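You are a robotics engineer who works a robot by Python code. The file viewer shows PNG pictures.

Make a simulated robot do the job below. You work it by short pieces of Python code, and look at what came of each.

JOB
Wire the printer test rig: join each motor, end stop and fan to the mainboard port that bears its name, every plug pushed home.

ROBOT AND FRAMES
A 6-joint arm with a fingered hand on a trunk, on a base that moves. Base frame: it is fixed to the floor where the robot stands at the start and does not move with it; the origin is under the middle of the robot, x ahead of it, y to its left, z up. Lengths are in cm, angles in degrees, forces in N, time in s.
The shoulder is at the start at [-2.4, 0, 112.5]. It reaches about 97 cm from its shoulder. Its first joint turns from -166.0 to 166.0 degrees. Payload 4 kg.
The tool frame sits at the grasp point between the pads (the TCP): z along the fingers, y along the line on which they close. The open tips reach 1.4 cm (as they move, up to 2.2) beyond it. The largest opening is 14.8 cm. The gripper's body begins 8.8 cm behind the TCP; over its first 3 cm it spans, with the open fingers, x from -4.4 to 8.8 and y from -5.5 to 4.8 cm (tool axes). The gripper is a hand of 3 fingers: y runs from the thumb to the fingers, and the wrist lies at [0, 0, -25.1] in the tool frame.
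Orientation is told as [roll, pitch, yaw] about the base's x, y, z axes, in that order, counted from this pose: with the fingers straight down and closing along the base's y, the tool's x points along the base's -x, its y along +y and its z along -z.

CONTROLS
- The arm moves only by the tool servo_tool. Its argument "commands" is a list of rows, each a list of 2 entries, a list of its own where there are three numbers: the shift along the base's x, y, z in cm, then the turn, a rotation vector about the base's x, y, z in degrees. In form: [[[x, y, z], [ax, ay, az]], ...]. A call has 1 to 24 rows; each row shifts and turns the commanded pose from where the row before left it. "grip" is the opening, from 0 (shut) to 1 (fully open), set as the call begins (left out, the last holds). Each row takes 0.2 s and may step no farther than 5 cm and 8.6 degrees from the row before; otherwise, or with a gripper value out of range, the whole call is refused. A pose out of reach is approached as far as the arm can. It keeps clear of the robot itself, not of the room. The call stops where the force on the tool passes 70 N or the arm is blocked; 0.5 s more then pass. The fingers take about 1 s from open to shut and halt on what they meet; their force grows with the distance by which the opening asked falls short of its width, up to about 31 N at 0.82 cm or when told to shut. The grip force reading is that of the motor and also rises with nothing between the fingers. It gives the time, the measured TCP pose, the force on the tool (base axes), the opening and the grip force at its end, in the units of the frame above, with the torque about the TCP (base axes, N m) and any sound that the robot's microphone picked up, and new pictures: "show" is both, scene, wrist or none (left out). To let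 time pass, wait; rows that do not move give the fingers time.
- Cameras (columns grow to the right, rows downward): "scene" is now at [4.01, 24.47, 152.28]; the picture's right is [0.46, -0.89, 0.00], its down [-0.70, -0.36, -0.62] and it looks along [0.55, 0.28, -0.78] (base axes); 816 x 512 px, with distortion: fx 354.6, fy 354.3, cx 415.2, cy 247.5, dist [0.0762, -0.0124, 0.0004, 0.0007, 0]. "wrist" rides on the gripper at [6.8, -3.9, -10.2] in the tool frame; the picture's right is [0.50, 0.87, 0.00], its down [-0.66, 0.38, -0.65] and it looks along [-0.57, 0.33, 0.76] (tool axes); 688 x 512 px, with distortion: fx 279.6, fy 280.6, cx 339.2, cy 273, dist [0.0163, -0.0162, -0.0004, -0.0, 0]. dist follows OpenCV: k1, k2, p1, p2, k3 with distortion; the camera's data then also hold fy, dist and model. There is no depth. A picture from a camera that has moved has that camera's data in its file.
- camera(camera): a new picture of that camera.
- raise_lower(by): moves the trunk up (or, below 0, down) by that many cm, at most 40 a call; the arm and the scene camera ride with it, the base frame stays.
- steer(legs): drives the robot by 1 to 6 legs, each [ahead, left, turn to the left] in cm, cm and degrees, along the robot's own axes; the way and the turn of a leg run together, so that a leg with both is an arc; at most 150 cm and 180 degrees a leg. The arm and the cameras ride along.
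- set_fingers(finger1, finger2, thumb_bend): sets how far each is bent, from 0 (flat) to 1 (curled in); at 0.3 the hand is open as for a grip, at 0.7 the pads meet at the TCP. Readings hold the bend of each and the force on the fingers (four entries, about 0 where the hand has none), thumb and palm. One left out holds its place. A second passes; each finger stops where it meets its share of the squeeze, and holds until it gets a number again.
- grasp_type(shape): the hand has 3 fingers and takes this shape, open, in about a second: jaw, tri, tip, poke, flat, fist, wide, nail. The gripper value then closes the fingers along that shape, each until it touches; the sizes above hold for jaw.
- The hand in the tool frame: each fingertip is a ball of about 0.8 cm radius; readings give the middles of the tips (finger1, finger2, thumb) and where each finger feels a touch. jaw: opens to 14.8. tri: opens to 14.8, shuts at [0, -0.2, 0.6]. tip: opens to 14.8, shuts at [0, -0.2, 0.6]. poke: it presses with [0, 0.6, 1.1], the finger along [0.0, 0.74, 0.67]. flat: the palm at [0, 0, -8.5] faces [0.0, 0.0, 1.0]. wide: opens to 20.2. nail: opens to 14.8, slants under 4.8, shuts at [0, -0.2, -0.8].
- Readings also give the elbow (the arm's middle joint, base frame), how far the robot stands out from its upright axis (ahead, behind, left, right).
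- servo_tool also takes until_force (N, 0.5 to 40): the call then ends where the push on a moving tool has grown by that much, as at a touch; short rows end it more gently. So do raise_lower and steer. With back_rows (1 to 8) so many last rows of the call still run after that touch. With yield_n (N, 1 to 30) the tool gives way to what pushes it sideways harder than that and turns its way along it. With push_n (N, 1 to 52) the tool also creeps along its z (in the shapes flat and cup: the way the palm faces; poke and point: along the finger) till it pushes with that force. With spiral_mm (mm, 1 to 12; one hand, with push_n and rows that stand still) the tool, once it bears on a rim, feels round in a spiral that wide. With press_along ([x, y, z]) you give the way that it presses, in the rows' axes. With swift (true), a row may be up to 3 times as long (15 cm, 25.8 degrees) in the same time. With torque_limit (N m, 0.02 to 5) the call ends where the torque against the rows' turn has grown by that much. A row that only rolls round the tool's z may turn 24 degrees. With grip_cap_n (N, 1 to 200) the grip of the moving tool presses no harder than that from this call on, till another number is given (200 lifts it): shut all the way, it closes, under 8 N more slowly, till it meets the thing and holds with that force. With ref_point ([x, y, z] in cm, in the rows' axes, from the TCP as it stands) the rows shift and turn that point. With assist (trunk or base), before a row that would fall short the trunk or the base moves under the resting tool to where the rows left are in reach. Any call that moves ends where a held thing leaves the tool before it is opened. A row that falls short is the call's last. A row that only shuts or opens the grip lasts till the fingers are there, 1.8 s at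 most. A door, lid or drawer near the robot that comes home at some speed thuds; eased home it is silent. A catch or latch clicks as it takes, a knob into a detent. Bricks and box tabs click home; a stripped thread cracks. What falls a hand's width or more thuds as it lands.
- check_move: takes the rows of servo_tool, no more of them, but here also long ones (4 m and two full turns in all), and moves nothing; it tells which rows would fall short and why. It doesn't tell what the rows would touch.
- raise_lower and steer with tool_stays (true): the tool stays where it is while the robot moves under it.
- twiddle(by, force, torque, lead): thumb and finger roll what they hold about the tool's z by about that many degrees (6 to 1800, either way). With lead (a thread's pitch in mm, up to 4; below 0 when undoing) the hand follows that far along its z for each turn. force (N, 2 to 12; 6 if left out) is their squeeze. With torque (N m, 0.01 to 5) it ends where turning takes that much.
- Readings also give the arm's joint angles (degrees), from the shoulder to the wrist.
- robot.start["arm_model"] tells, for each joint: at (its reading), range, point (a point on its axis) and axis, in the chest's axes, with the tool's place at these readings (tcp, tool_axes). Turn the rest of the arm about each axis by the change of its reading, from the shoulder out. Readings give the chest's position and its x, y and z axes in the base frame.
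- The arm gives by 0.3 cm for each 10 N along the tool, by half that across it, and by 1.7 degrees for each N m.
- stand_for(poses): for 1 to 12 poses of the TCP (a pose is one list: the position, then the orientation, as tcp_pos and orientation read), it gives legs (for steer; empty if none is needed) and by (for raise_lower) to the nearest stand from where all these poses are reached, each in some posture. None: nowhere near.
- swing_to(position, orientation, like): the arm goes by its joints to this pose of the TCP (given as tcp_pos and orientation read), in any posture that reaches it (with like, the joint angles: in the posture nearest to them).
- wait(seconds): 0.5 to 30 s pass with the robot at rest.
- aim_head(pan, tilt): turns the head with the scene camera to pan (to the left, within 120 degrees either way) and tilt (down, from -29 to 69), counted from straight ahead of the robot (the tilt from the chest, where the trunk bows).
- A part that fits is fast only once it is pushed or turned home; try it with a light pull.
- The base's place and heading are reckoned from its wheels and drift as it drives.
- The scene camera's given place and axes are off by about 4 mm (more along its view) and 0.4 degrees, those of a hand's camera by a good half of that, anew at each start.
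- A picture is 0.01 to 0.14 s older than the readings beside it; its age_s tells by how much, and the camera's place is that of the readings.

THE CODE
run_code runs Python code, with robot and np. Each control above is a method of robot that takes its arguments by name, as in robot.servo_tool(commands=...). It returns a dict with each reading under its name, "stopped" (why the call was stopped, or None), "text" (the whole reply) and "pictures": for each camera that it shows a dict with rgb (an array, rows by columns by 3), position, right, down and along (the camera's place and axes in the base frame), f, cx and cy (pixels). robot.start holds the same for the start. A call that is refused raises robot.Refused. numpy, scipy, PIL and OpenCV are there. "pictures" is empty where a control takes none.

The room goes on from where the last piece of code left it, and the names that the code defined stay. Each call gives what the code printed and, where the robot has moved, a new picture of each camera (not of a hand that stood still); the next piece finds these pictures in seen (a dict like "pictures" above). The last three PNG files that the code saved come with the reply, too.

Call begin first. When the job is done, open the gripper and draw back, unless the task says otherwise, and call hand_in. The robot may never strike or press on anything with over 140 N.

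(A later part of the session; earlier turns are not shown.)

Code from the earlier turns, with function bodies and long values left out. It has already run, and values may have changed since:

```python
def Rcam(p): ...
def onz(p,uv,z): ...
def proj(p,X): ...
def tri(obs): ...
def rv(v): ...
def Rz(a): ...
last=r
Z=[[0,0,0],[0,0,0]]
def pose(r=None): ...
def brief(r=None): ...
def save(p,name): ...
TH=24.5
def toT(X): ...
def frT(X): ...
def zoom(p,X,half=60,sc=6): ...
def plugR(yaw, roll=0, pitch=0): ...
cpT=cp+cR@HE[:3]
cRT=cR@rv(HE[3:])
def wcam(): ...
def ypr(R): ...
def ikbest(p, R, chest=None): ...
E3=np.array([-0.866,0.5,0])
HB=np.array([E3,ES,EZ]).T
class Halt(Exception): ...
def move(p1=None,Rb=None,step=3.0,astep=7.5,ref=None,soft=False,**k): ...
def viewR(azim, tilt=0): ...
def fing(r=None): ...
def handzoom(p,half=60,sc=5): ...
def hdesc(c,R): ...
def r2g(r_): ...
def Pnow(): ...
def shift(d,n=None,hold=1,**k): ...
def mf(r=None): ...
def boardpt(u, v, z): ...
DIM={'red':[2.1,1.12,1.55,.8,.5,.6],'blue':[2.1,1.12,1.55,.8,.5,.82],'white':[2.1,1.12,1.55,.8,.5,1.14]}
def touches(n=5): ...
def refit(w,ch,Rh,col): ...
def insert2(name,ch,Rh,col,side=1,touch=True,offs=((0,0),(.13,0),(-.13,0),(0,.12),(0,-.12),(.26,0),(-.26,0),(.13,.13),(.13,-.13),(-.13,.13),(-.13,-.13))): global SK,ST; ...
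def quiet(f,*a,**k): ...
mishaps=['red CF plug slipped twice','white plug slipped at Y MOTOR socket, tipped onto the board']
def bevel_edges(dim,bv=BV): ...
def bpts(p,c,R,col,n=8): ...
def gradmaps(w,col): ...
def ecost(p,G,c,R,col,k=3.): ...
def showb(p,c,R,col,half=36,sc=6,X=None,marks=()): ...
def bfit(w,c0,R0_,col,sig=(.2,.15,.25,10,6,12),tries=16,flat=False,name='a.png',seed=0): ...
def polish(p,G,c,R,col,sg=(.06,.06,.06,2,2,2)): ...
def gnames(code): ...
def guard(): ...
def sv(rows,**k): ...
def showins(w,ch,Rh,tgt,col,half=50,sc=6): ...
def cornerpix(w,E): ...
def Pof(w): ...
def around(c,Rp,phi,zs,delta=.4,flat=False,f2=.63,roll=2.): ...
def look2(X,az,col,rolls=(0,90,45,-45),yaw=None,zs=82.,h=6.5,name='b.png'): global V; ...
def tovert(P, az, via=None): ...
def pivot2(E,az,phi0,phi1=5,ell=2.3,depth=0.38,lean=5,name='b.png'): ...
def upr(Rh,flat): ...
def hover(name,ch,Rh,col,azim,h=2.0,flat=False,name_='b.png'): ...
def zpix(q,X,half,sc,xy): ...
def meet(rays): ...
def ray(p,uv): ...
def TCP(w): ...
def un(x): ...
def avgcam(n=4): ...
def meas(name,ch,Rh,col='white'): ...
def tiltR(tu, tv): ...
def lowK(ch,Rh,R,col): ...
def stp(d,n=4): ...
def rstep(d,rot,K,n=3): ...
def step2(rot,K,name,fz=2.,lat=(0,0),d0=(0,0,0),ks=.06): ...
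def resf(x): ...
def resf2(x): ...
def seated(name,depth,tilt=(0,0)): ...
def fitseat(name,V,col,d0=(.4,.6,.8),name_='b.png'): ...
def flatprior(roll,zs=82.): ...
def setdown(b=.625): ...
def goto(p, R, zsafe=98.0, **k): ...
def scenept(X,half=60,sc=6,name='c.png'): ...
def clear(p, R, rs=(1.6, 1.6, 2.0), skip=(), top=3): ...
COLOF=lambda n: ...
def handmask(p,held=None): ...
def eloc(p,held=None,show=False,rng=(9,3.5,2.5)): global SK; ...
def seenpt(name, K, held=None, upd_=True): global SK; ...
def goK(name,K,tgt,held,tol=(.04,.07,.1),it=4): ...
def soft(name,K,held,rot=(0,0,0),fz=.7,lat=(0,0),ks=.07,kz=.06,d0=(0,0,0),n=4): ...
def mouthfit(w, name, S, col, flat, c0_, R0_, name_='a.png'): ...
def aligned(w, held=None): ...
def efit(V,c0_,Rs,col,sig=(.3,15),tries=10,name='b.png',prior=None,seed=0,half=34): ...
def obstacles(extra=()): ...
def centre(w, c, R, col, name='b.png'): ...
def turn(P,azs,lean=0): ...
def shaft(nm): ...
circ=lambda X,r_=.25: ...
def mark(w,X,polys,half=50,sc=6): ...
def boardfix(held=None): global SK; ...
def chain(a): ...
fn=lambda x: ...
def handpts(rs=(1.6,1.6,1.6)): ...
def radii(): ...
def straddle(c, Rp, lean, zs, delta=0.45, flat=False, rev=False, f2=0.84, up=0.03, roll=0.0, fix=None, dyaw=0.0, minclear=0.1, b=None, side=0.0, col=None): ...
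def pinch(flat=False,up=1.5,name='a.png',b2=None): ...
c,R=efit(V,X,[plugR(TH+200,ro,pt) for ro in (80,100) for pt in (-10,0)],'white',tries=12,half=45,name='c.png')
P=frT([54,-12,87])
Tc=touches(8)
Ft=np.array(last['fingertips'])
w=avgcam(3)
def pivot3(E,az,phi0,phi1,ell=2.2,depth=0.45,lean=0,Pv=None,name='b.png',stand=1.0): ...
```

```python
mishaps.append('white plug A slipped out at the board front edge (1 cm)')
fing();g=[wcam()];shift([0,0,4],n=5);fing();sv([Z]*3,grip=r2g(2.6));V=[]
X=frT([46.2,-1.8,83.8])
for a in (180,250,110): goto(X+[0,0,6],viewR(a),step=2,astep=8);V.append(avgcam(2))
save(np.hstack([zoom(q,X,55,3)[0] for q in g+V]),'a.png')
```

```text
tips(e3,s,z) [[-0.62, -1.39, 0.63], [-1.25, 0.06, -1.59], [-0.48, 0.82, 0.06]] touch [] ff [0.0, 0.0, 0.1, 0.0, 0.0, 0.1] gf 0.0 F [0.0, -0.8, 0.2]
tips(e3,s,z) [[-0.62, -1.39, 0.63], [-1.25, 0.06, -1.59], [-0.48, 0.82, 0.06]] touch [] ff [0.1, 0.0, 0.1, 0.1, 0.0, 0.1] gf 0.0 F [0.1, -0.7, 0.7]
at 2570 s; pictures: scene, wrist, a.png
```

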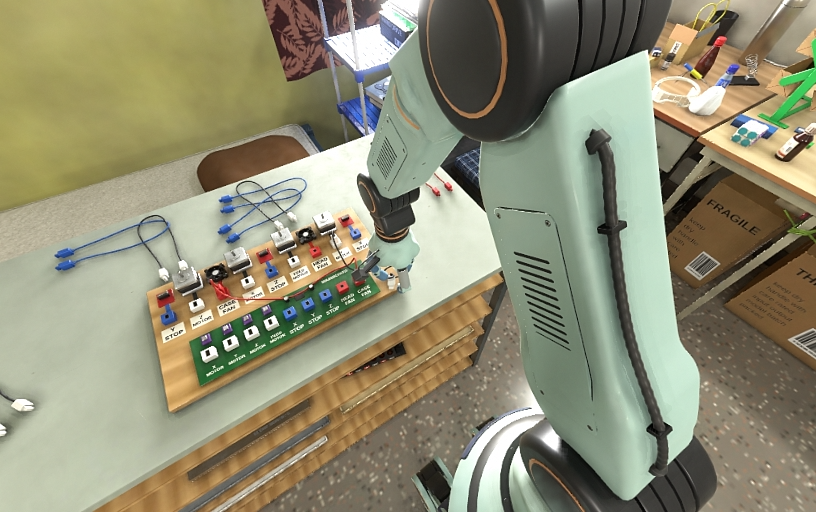

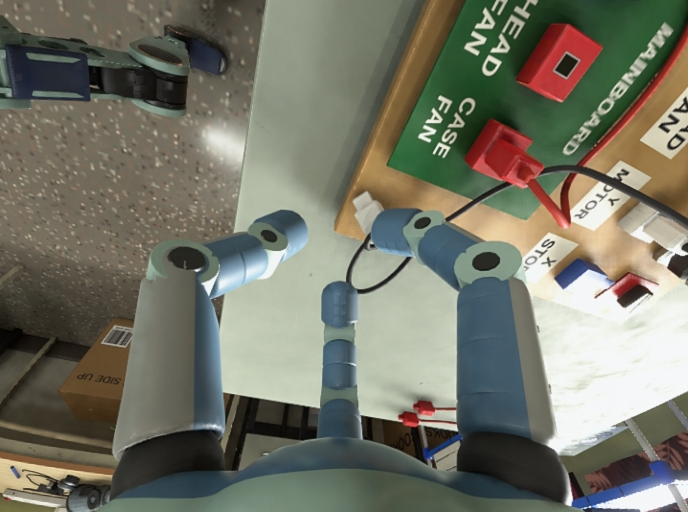

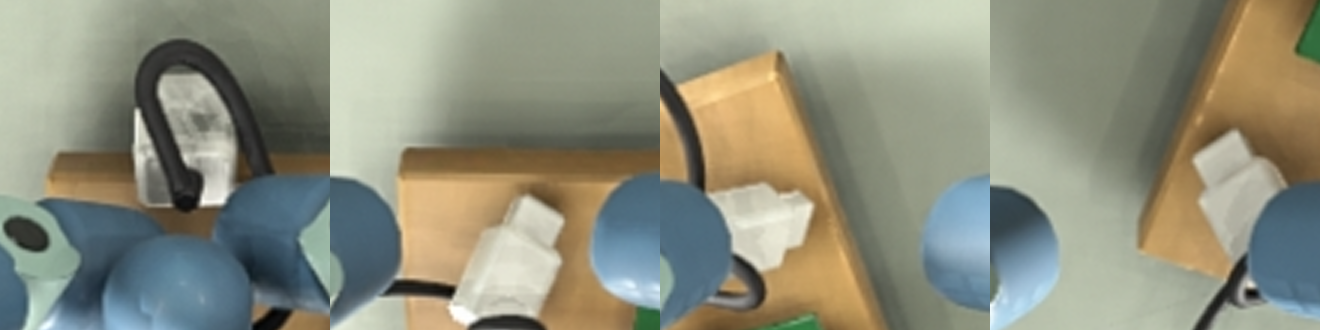

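```python
X=frT([48.6,-2.5,84.6]);V=[];sv([Z]*2,grip=r2g(3.2))
for a in (110,30,-30): goto(X+[0,0,5.8],viewR(a),step=2,astep=8);V.append(avgcam(2))
save(np.hstack([zoom(q,X,80,3)[0] for q in V]),'a.png')
c,R=efit(V,X,[plugR(TH+160,ro,pt) for ro in (0,45,90,135) for pt in (0,25)],'white',tries=16,half=40,sig=(.4,15))
```

```text
efit [(-122, [48.36, -1.61, 85.18], [146.0, 39.0, 91.0]), (-64, [48.19, -1.62, 84.71], [146.0, 11.0, 104.0]), (-47, [48.29, -1.66, 84.64], [141.0, -5.0, 81.0])]
at 2576 s; pictures: scene, wrist, a.png, b.png
```

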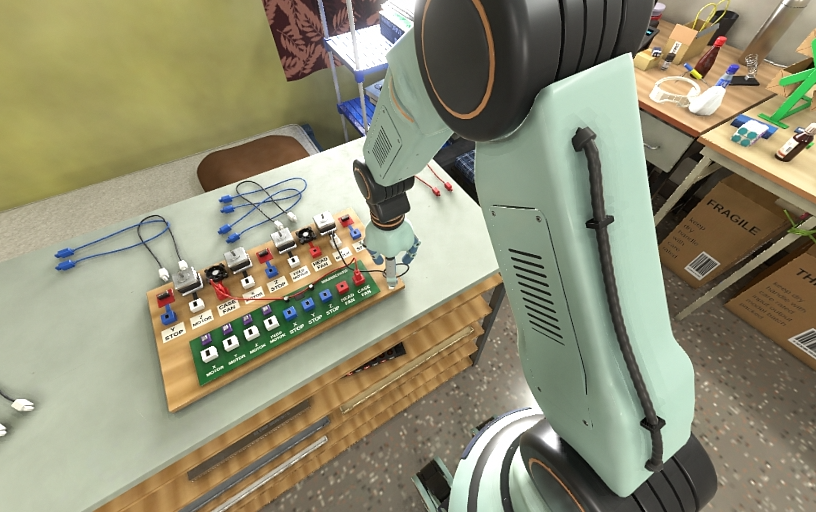

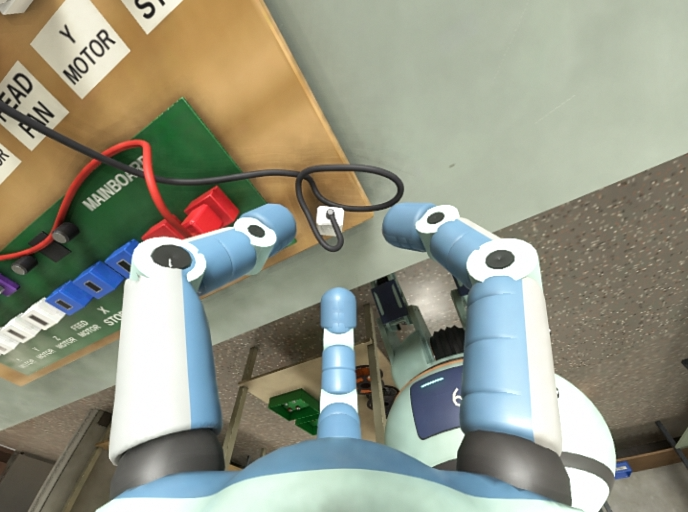

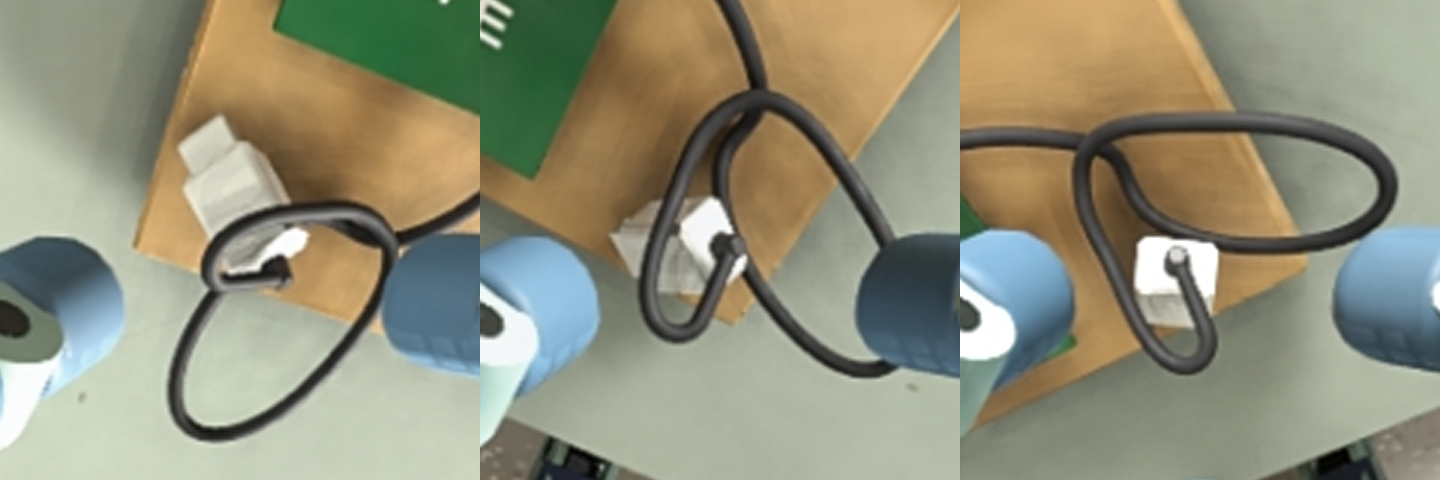

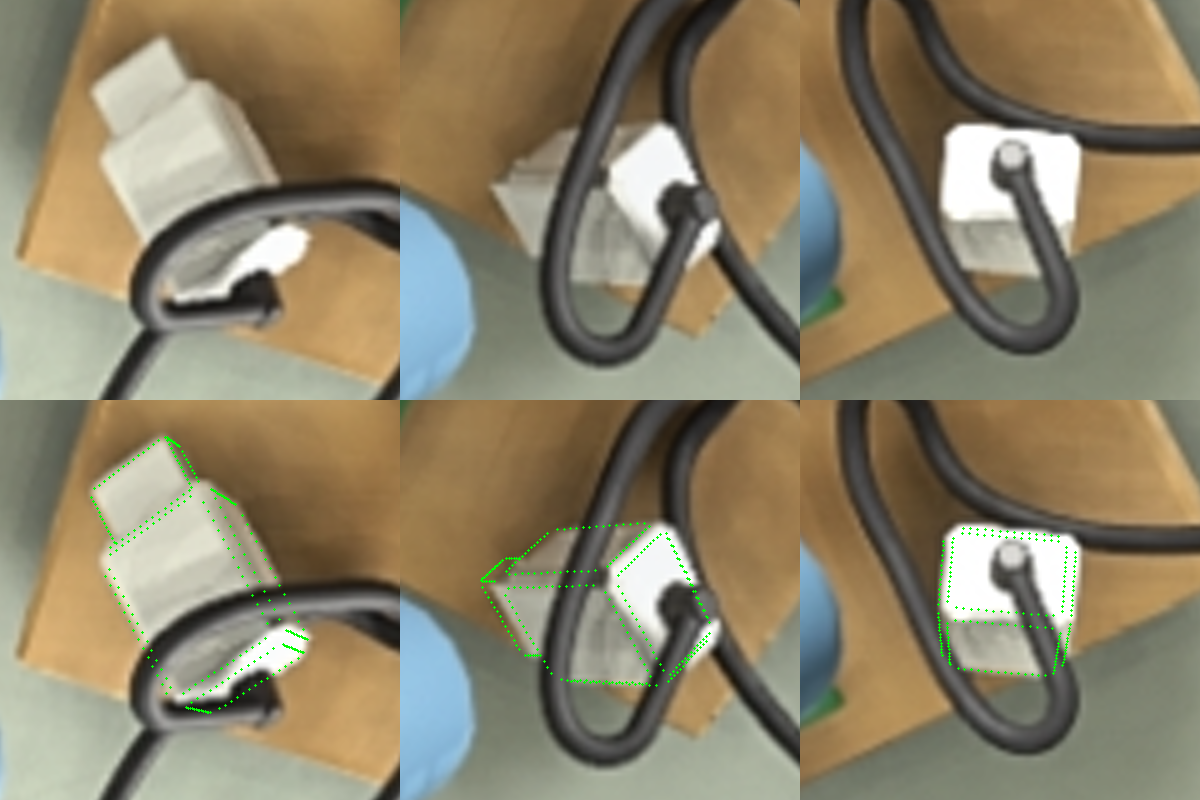

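```python
Rg=viewR(326,43);Pc=c-R[:,0]*.45+[0,0,.05];sv([Z]*3,grip=r2g(2.15));C3=np.array(last['fingertips']).mean(0);print(C3@HB)
p=Pc-Rg@C3;print(clear(p,Rg,radii()),ikbest(p,Rg))
goto(p-Rg[:,2]*5+[0,0,1],Rg,step=2);g=[wcam()]
move(p-Rg[:,2]*2.5+[0,0,.3],step=.6);g.append(wcam())
save(np.hstack([showb(q,c,R,'white',70,4) for q in g]),'a.png');fing()
```

```text
[ 0.01 -0.05  0.6 ]
[(0.04, 'board', 'f10'), (0.45, 'pcb', 'th0'), (1.84, 'table', 'f10')] (array([  9.,  52.,   0.,  81.,  18.,  81., 135.]), True)
tips(e3,s,z) [[-1.03, -1.83, 0.62], [2.08, -0.13, 0.56], [-1.01, 1.81, 0.62]] touch [] ff [0.1, 0.0, 0.0, 0.0, 0.0, 0.0] gf 0.0 F [0.1, 0.3, 0.1]
at 2580 s; pictures: scene, wrist, a.png
```

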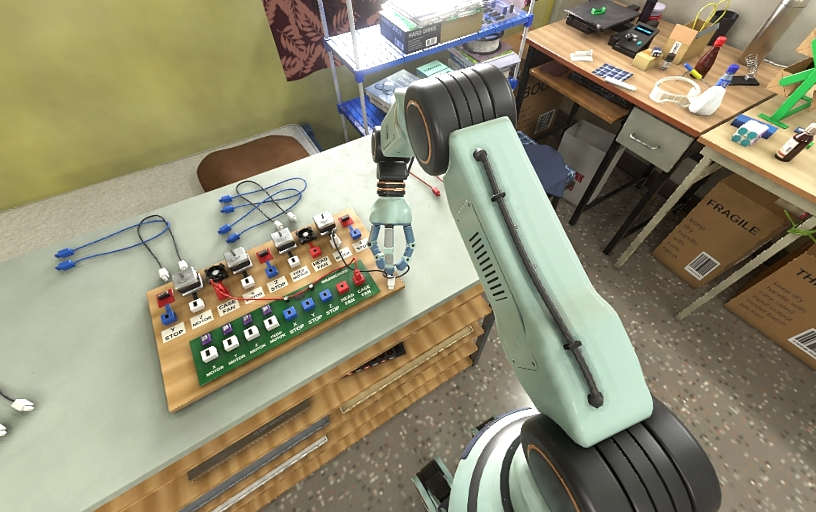

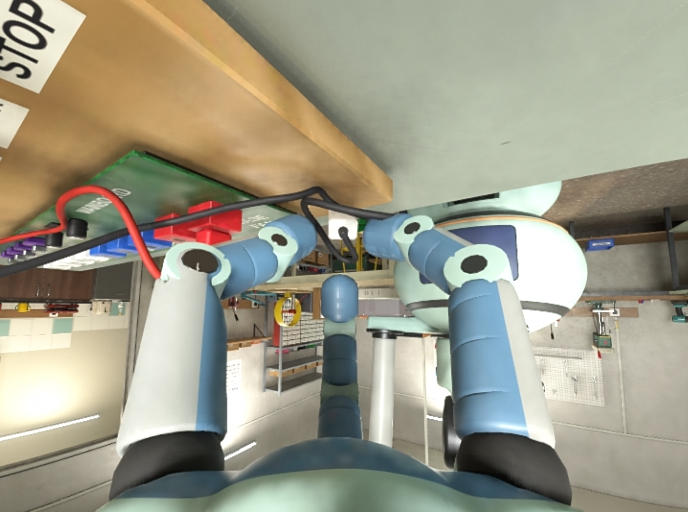

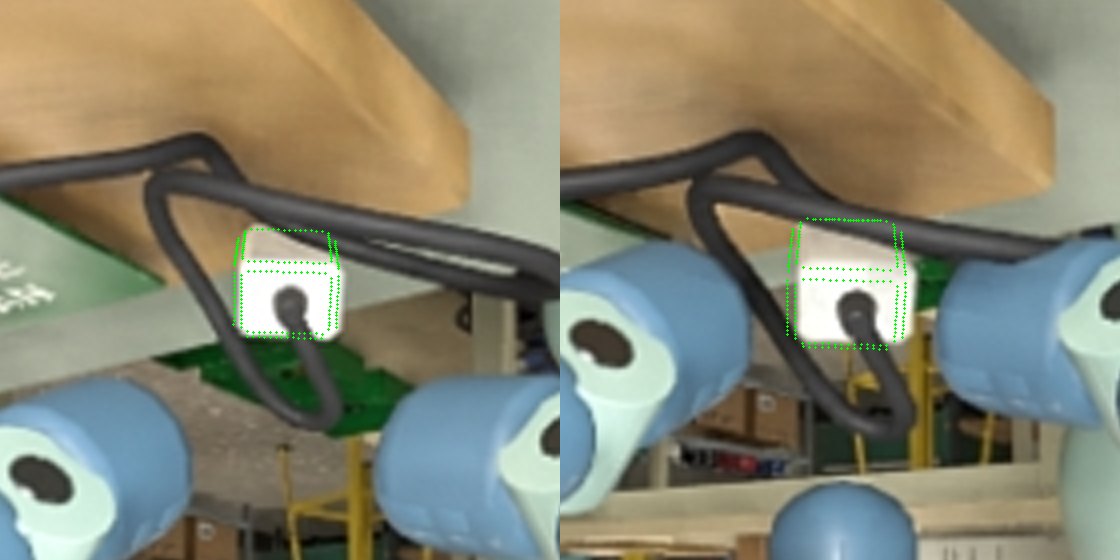

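```python
import inspect
print('C3',C3,'HB',HB,'DIM',DIM)
print(toT(p),toT(pose()[0]),toT(c),ypr(R));brief();fing()
```

```text
C3 [0.01 0.05 0.6 ] HB [[-0.87 -0.5   0.  ]
 [ 0.5  -0.87  0.  ]
 [ 0.    0.    1.  ]] DIM {'red': [2.1, 1.17, 1.6, 0.8, 0.5, 0.6], 'blue': [2.1, 1.17, 1.6, 0.8, 0.5, 0.82], 'white': [2.1, 1.17, 1.6, 0.8, 0.5, 1.14]}
[49.02 -2.   85.95] [50.4  -2.89 87.98] [48.36 -1.61 85.18] [146.26  39.16 -88.53]
t 2580.3 p [47.06, 18.27, 87.98] o [24.9, -36.4, 132.2] F [0.1, 0.3, 0.1] w 2.57 ff [0.1, 0.0, 0.0, 0.0, 0.0, 0.0] J [9.3, 51.4, 0.0, 77.1, 17.4, 84.8, 135.6]  
tips(e3,s,z) [[-1.03, -1.83, 0.62], [2.08, -0.13, 0.56], [-1.01, 1.81, 0.62]] touch [] ff [0.1, 0.0, 0.0, 0.0, 0.0, 0.0] gf 0.0 F [0.1, 0.3, 0.1]
at 2580 s; pictures: none, as the robot has not moved
```

```python
g=[wcam()]
move(p-Rg[:,2]*1.2+[0,0,.2],Rg,step=.5);g.append(wcam());brief()
move(p+[0,0,.08],Rg,step=.3);g.append(wcam());brief();fing()
save(np.vstack([np.hstack([handzoom(q,44,4) for q in g]),np.hstack([showb(q,c,R,'white',44,4) for q in g])]),'a.png')
```

```text
t 2581.3 p [46.22, 18.42, 87.08] o [24.9, -36.4, 132.3] F [0.3, 0.0, 0.9] w 2.57 ff [0.1, 0.0, 0.1, 0.0, 0.1, 0.0] J [9.1, 51.4, 0.0, 79.3, 17.6, 82.8, 135.1]  
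t 2582.6 p [45.48, 18.37, 86.17] o [25.2, -36.0, 132.2] F [0.6, 0.9, 3.8] w 2.64 ff [0.1, 0.0, 0.0, 0.0, 0.0, 0.1] J [8.7, 51.5, 0.0, 80.9, 17.6, 81.0, 135.2]  
tips(e3,s,z) [[-1.03, -1.83, 0.62], [2.08, -0.13, 0.56], [-1.01, 1.81, 0.62]] touch [] ff [0.1, 0.0, 0.0, 0.0, 0.0, 0.1] gf 0.1 F [0.6, 0.9, 3.8]
at 2583 s; pictures: scene, wrist, a.png
```

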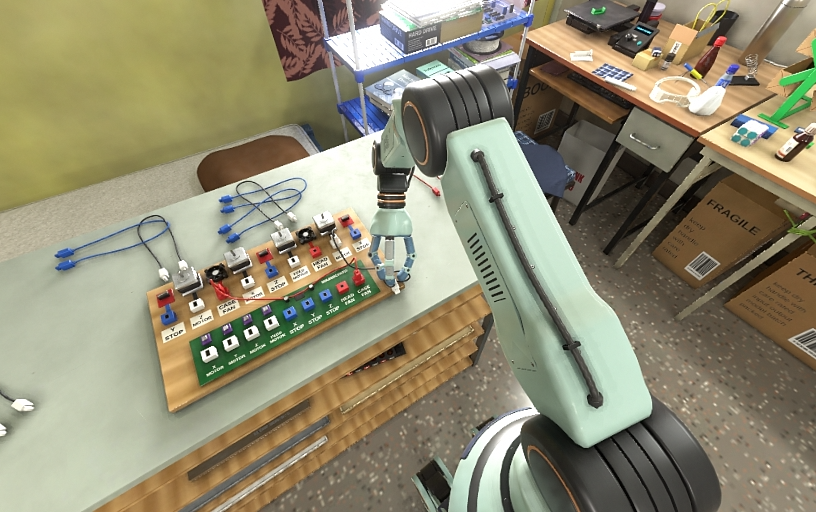

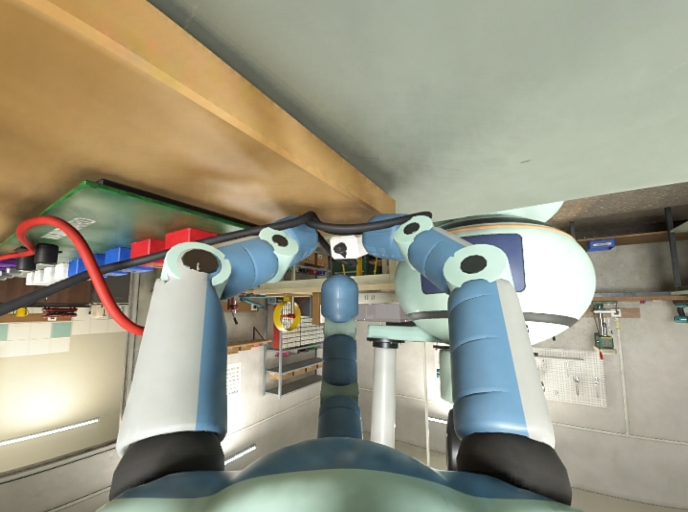

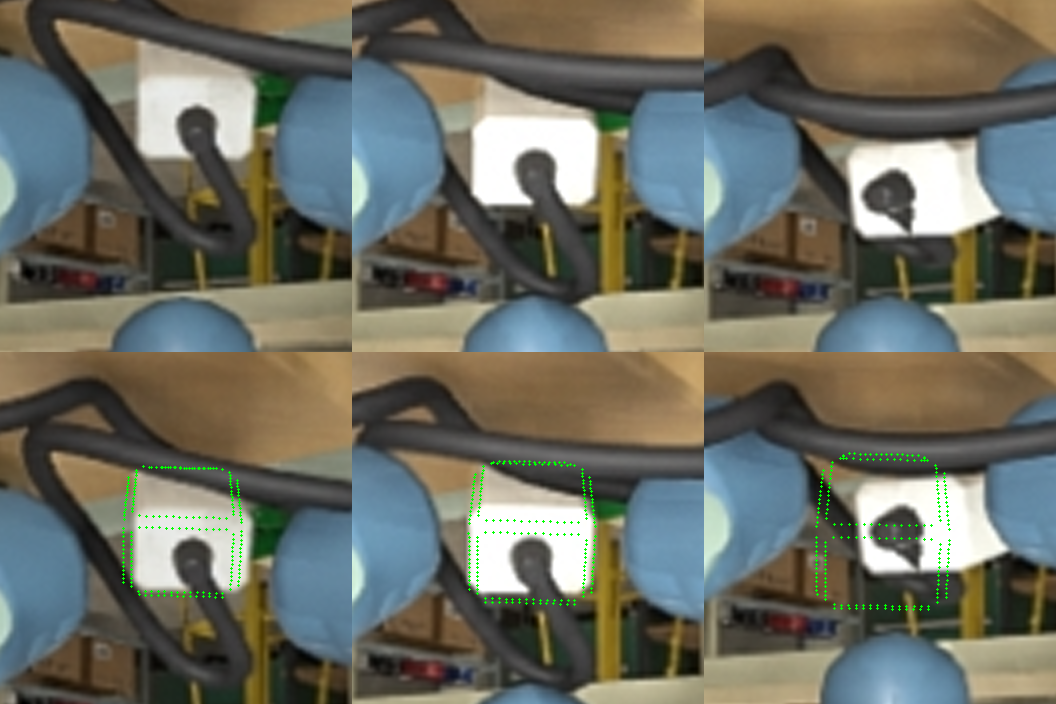

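```python
w0=wcam();shift([0,0,.2],hold=3);print(mf());w1=wcam();w2=avgcam()
save(np.hstack([handzoom(q,60,4) for q in (w0,w2)]),'a.png')
c1,R1=efit([w2],c+frT([-.5,0,-.4]),[R,Rz(30)@R,Rz(-30)@R],'white',sig=(.4,20),tries=12)
pp,RR=pose();print(hdesc(RR.T@(c1-pp),RR.T@R1))
```

```text
[-0.33 -0.3   0.9 ]
efit [(-36, [48.02, -1.85, 85.32], [146.0, 37.0, -88.0]), (-27, [47.72, -1.76, 84.98], [153.0, 52.0, -86.0]), (-26, [47.53, -1.59, 85.31], [148.0, 41.0, -88.0])]
{'c': [0.06, -0.39, 1.36], 'phi': 9.9, 'yaw': 0.5, 'roll': -88.1}
at 2584 s; pictures: scene, wrist, a.png, b.png
```

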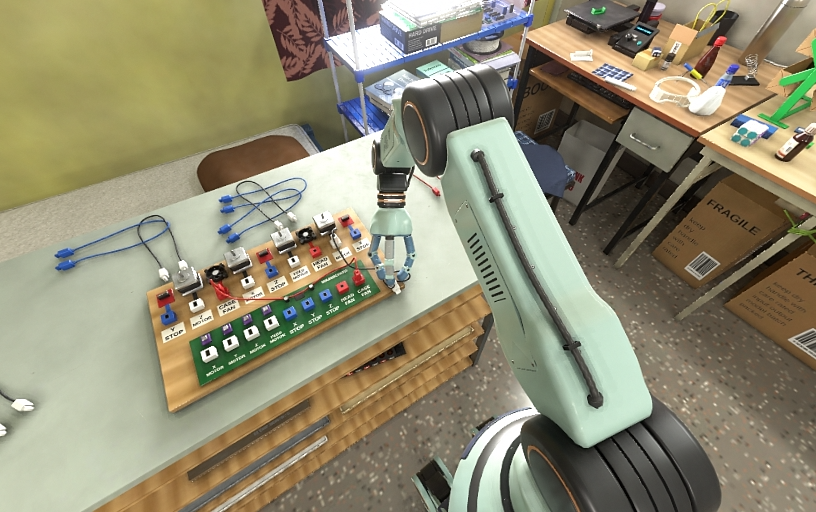

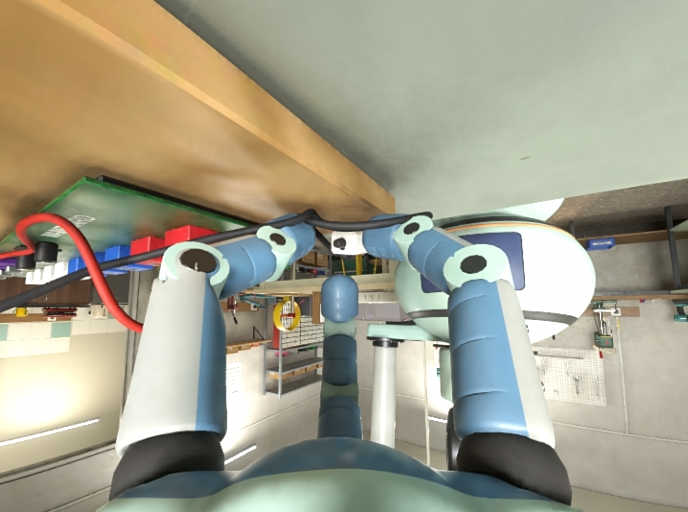

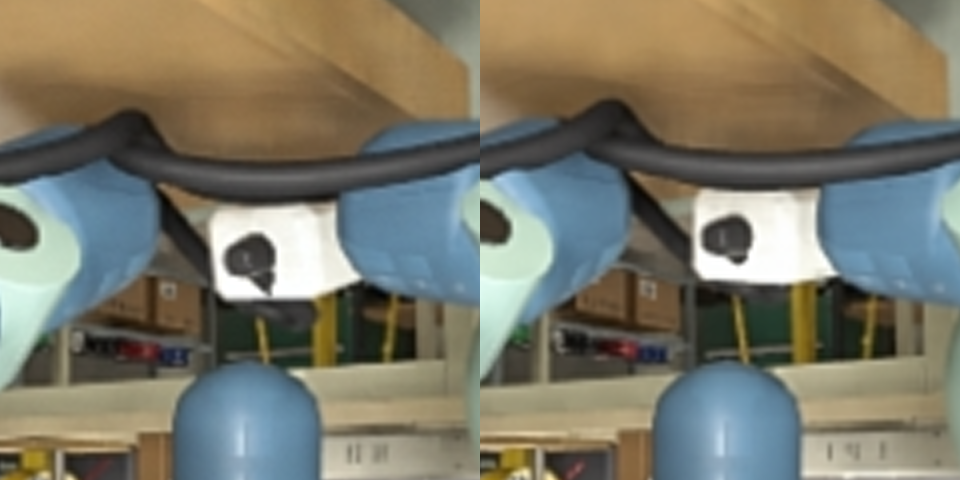

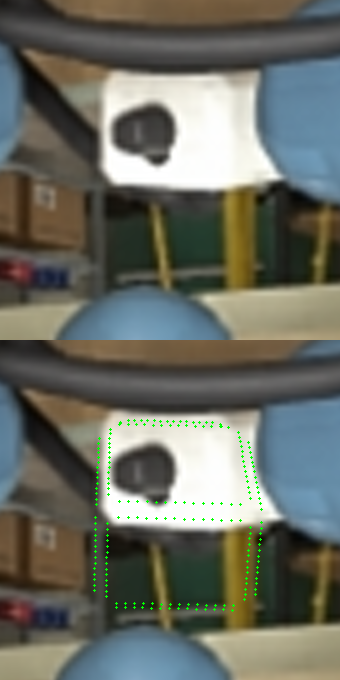

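```python
g=[]
move(p-Rg[:,2]*.7+[0,0,.3],Rg,step=.4);g.append(wcam());brief()
move(p-Rg[:,2]*1.4+[0,0,.3],Rg,step=.4);g.append(wcam());brief()
move(p-Rg[:,2]*2.5+[0,0,.3],Rg,step=.5);g.append(wcam());brief()
save(np.vstack([np.hstack([handzoom(q,44,4) for q in g]),np.hstack([showb(q,c,R,'white',44,4) for q in g])]),'a.png')
```

```text
t 2584.3 p [46.01, 18.34, 86.73] o [24.9, -36.4, 132.3] F [0.1, -0.5, 0.7] w 2.57 ff [0.1, 0.0, 0.0, 0.1, 0.0, 0.0] J [9.0, 51.4, 0.0, 79.9, 17.6, 82.1, 135.0]  
t 2585.1 p [46.3, 18.51, 87.27] o [25.0, -36.4, 132.4] F [-0.5, 0.2, 0.2] w 2.56 ff [0.0, 0.0, 0.1, 0.1, 0.0, 0.0] J [9.0, 51.2, 0.0, 79.1, 17.6, 83.1, 135.3]  
t 2585.9 p [47.07, 18.21, 88.14] o [24.8, -35.6, 132.3] F [0.1, -1.0, 0.2] w 2.56 ff [0.0, 0.0, 0.0, 0.1, 0.1, 0.0] J [9.3, 50.9, 0.0, 77.7, 16.9, 84.3, 136.0]
at 2586 s; pictures: scene, wrist, a.png
```

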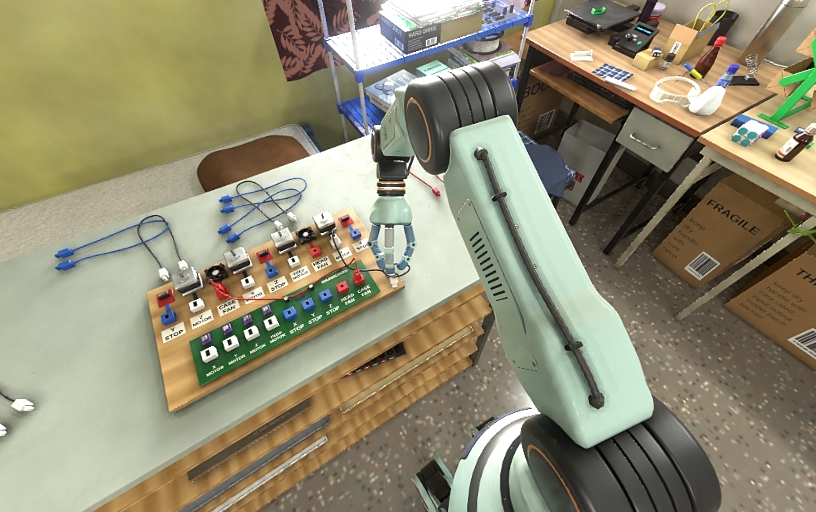

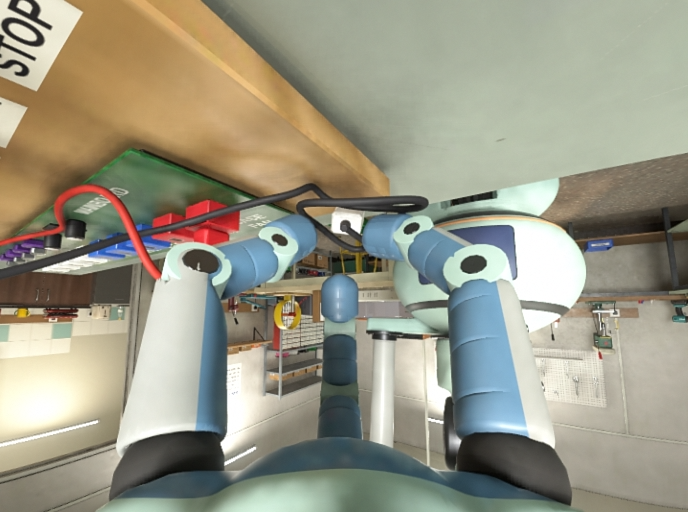

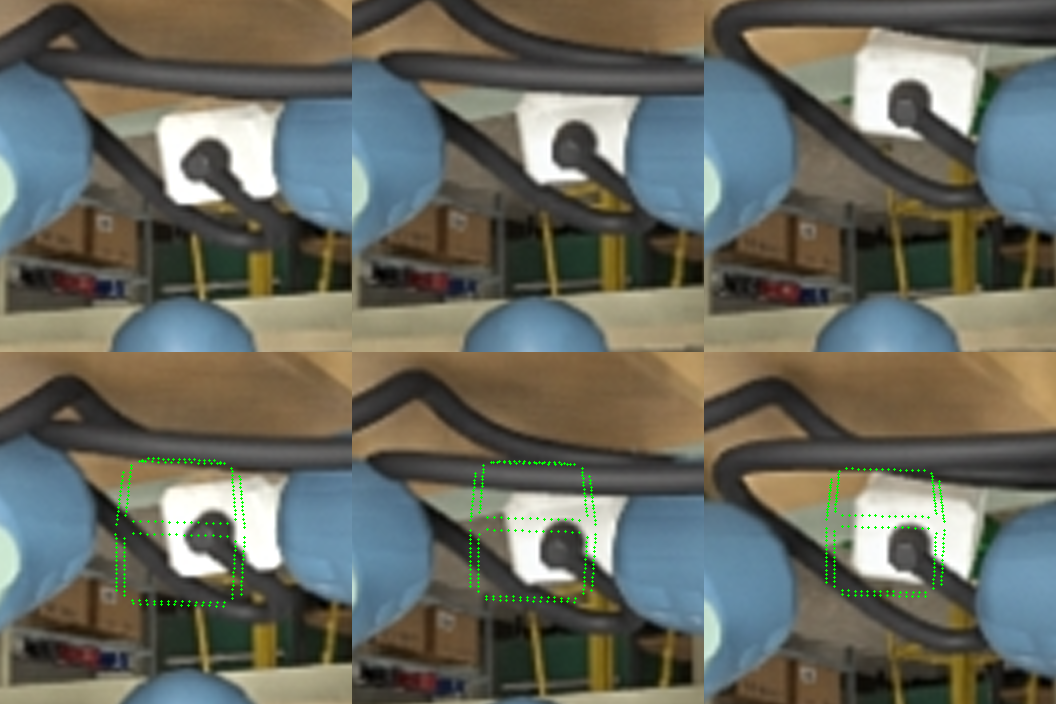

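```python
V=[avgcam()]
move(p-Rg[:,2]*4+[0,0,1.5],Rg,step=.8)
X=c.copy()
for az,ln in ((326,10),(270,20),(225,20)):
    Rv=viewR(az,ln);goto(X+[0,0,3.2]-Rv[:,2]*1.5,Rv);V.append(avgcam())
save(np.vstack([np.hstack([zoom(q,X,70,3)[0] for q in V[:2]]),np.hstack([zoom(q,X,70,3)[0] for q in V[2:]])]),'a.png')
c,R=efit(V,c+frT([0,-.2,0]),[R,Rz(-15)@R@rv([0,0,0])],'white',sig=(.3,18),tries=10)
print(toT(c),ypr(R))
```

```text
efit [(31, [48.29, -1.38, 85.28], [109.0, 31.0, -144.0]), (55, [48.6, -2.13, 85.29], [106.0, 14.0, -101.0]), (56, [48.06, -1.7, 85.48], [141.0, 37.0, -57.0])]
[48.29 -1.38 85.28] [109.36  31.47  35.74]
at 2602 s; pictures: scene, wrist, a.png, b.png
```

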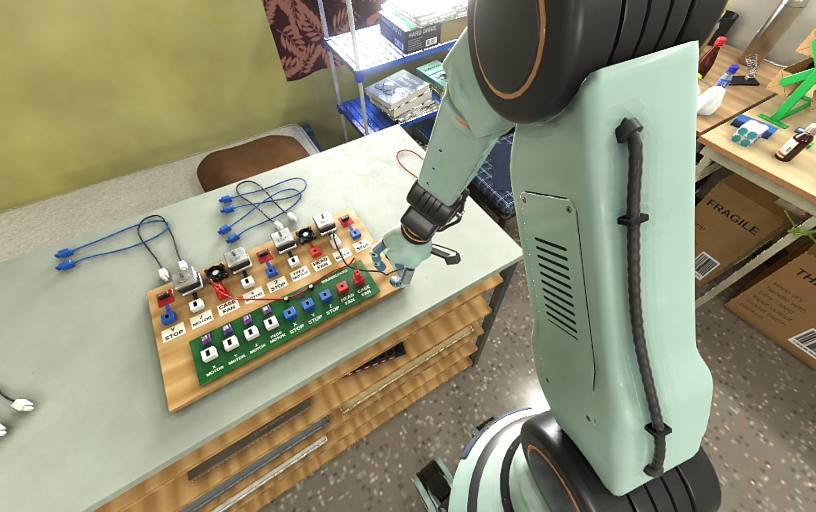

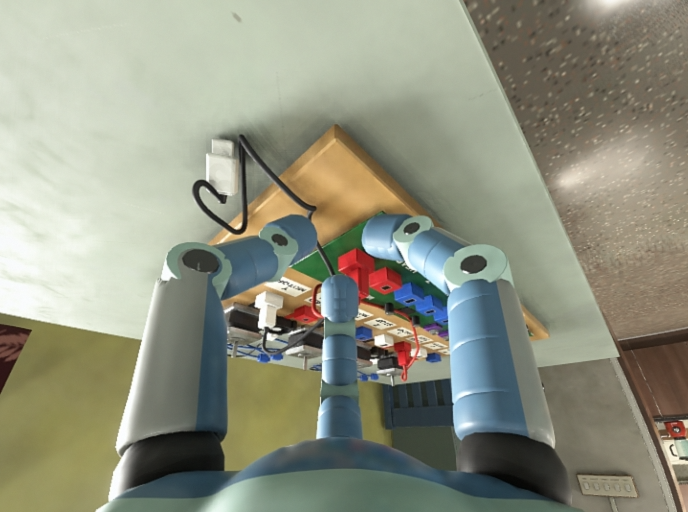

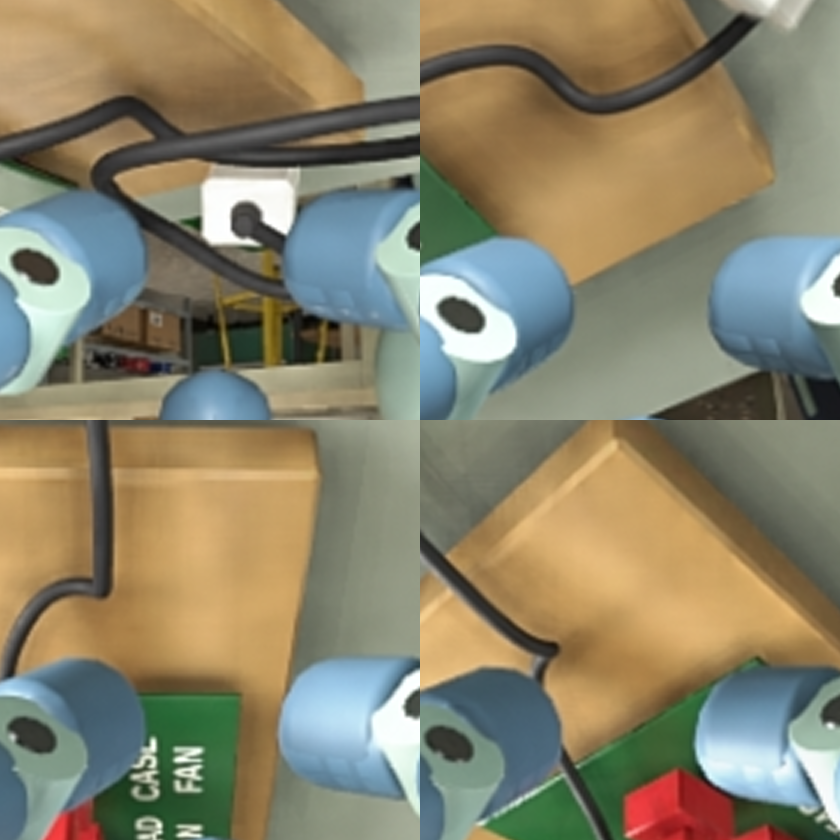

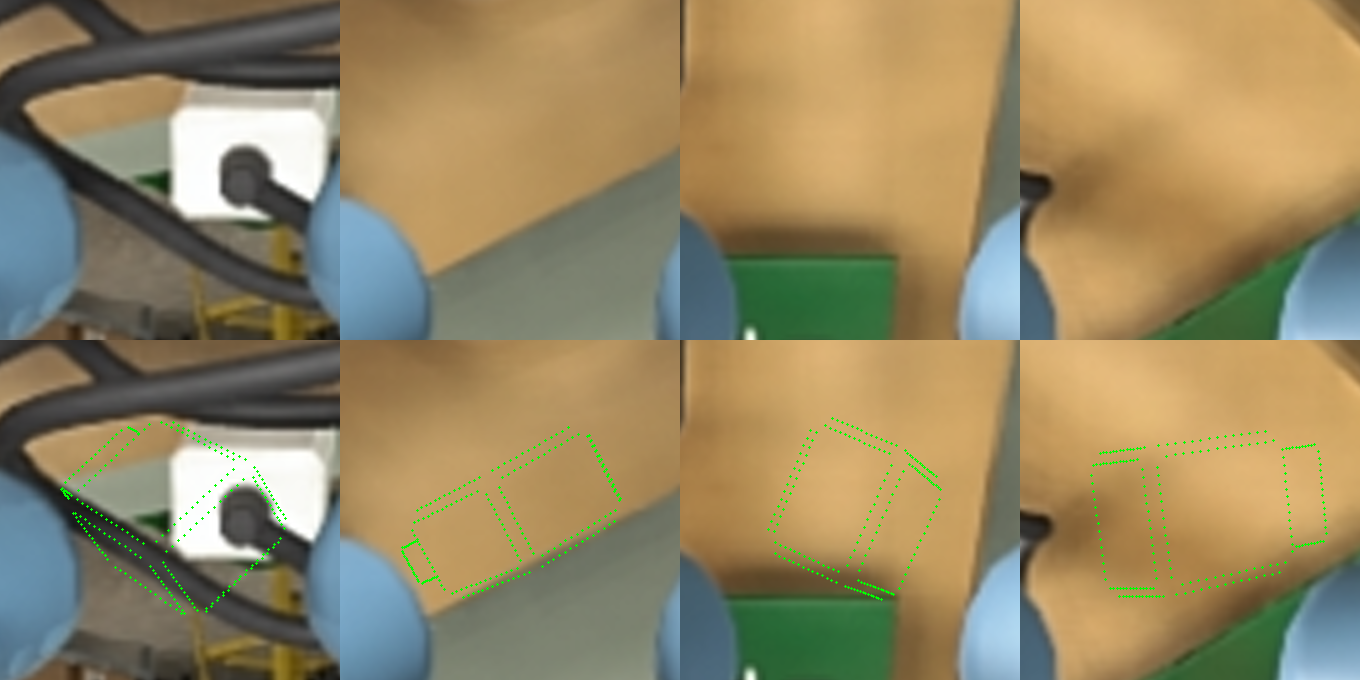

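```python
mishaps.append('white plug A swung off the board corner onto the table on its cord (about 2 cm)')
V=V[1:]
X=onz(V[-1],[224,170],83.0);print(toT(X))
save(np.hstack([zoom(q,X,70,3)[0] for q in V]),'a.png')
```

```text
[53.03 -6.84 83.  ]
at 2602 s; pictures: a.png
```

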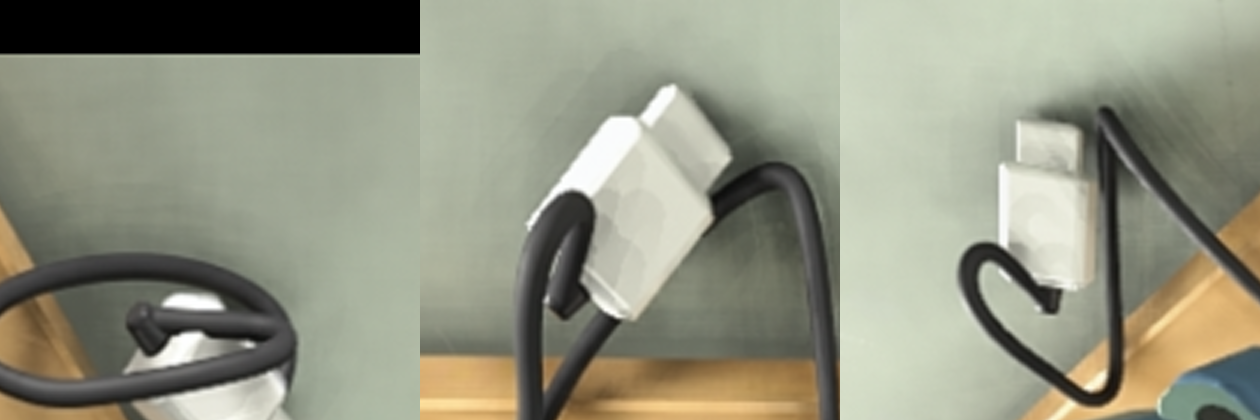

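```python
X,e=tri([(V[1],proj(V[1],X)[0]+np.array([-2,3])),(V[2],np.array([223,174.]))]);print(toT(X),e)
V2=[]
for az,ln in ((225,15),(290,15),(350,10)):
    Rv=viewR(az,ln);goto(X+[0,0,5.2]-Rv[:,2]*1.0-Rv@E3*(-1.0),Rv);V2.append(avgcam())
save(np.hstack([zoom(q,X,70,3)[0] for q in V2]),'a.png')
c,R=efit(V2+V[1:],X,[plugR(TH+y,90,pt) for y in (200,230) for pt in (15,40)],'white',sig=(.3,15),tries=10,half=30)
print(toT(c),ypr(R))
```

```text
[53.08 -6.84 83.27] [0.02, 0.02]
efit [(-294, [53.17, -6.84, 83.25], [-147.0, 41.0, 98.0]), (-292, [53.15, -6.85, 83.27], [-146.0, 41.0, 97.0]), (-292, [53.16, -6.85, 83.26], [-146.0, 40.0, 98.0])]
[53.17 -6.84 83.25] [-146.79   40.85  -82.09]
at 2614 s; pictures: scene, wrist, a.png, b.png
```

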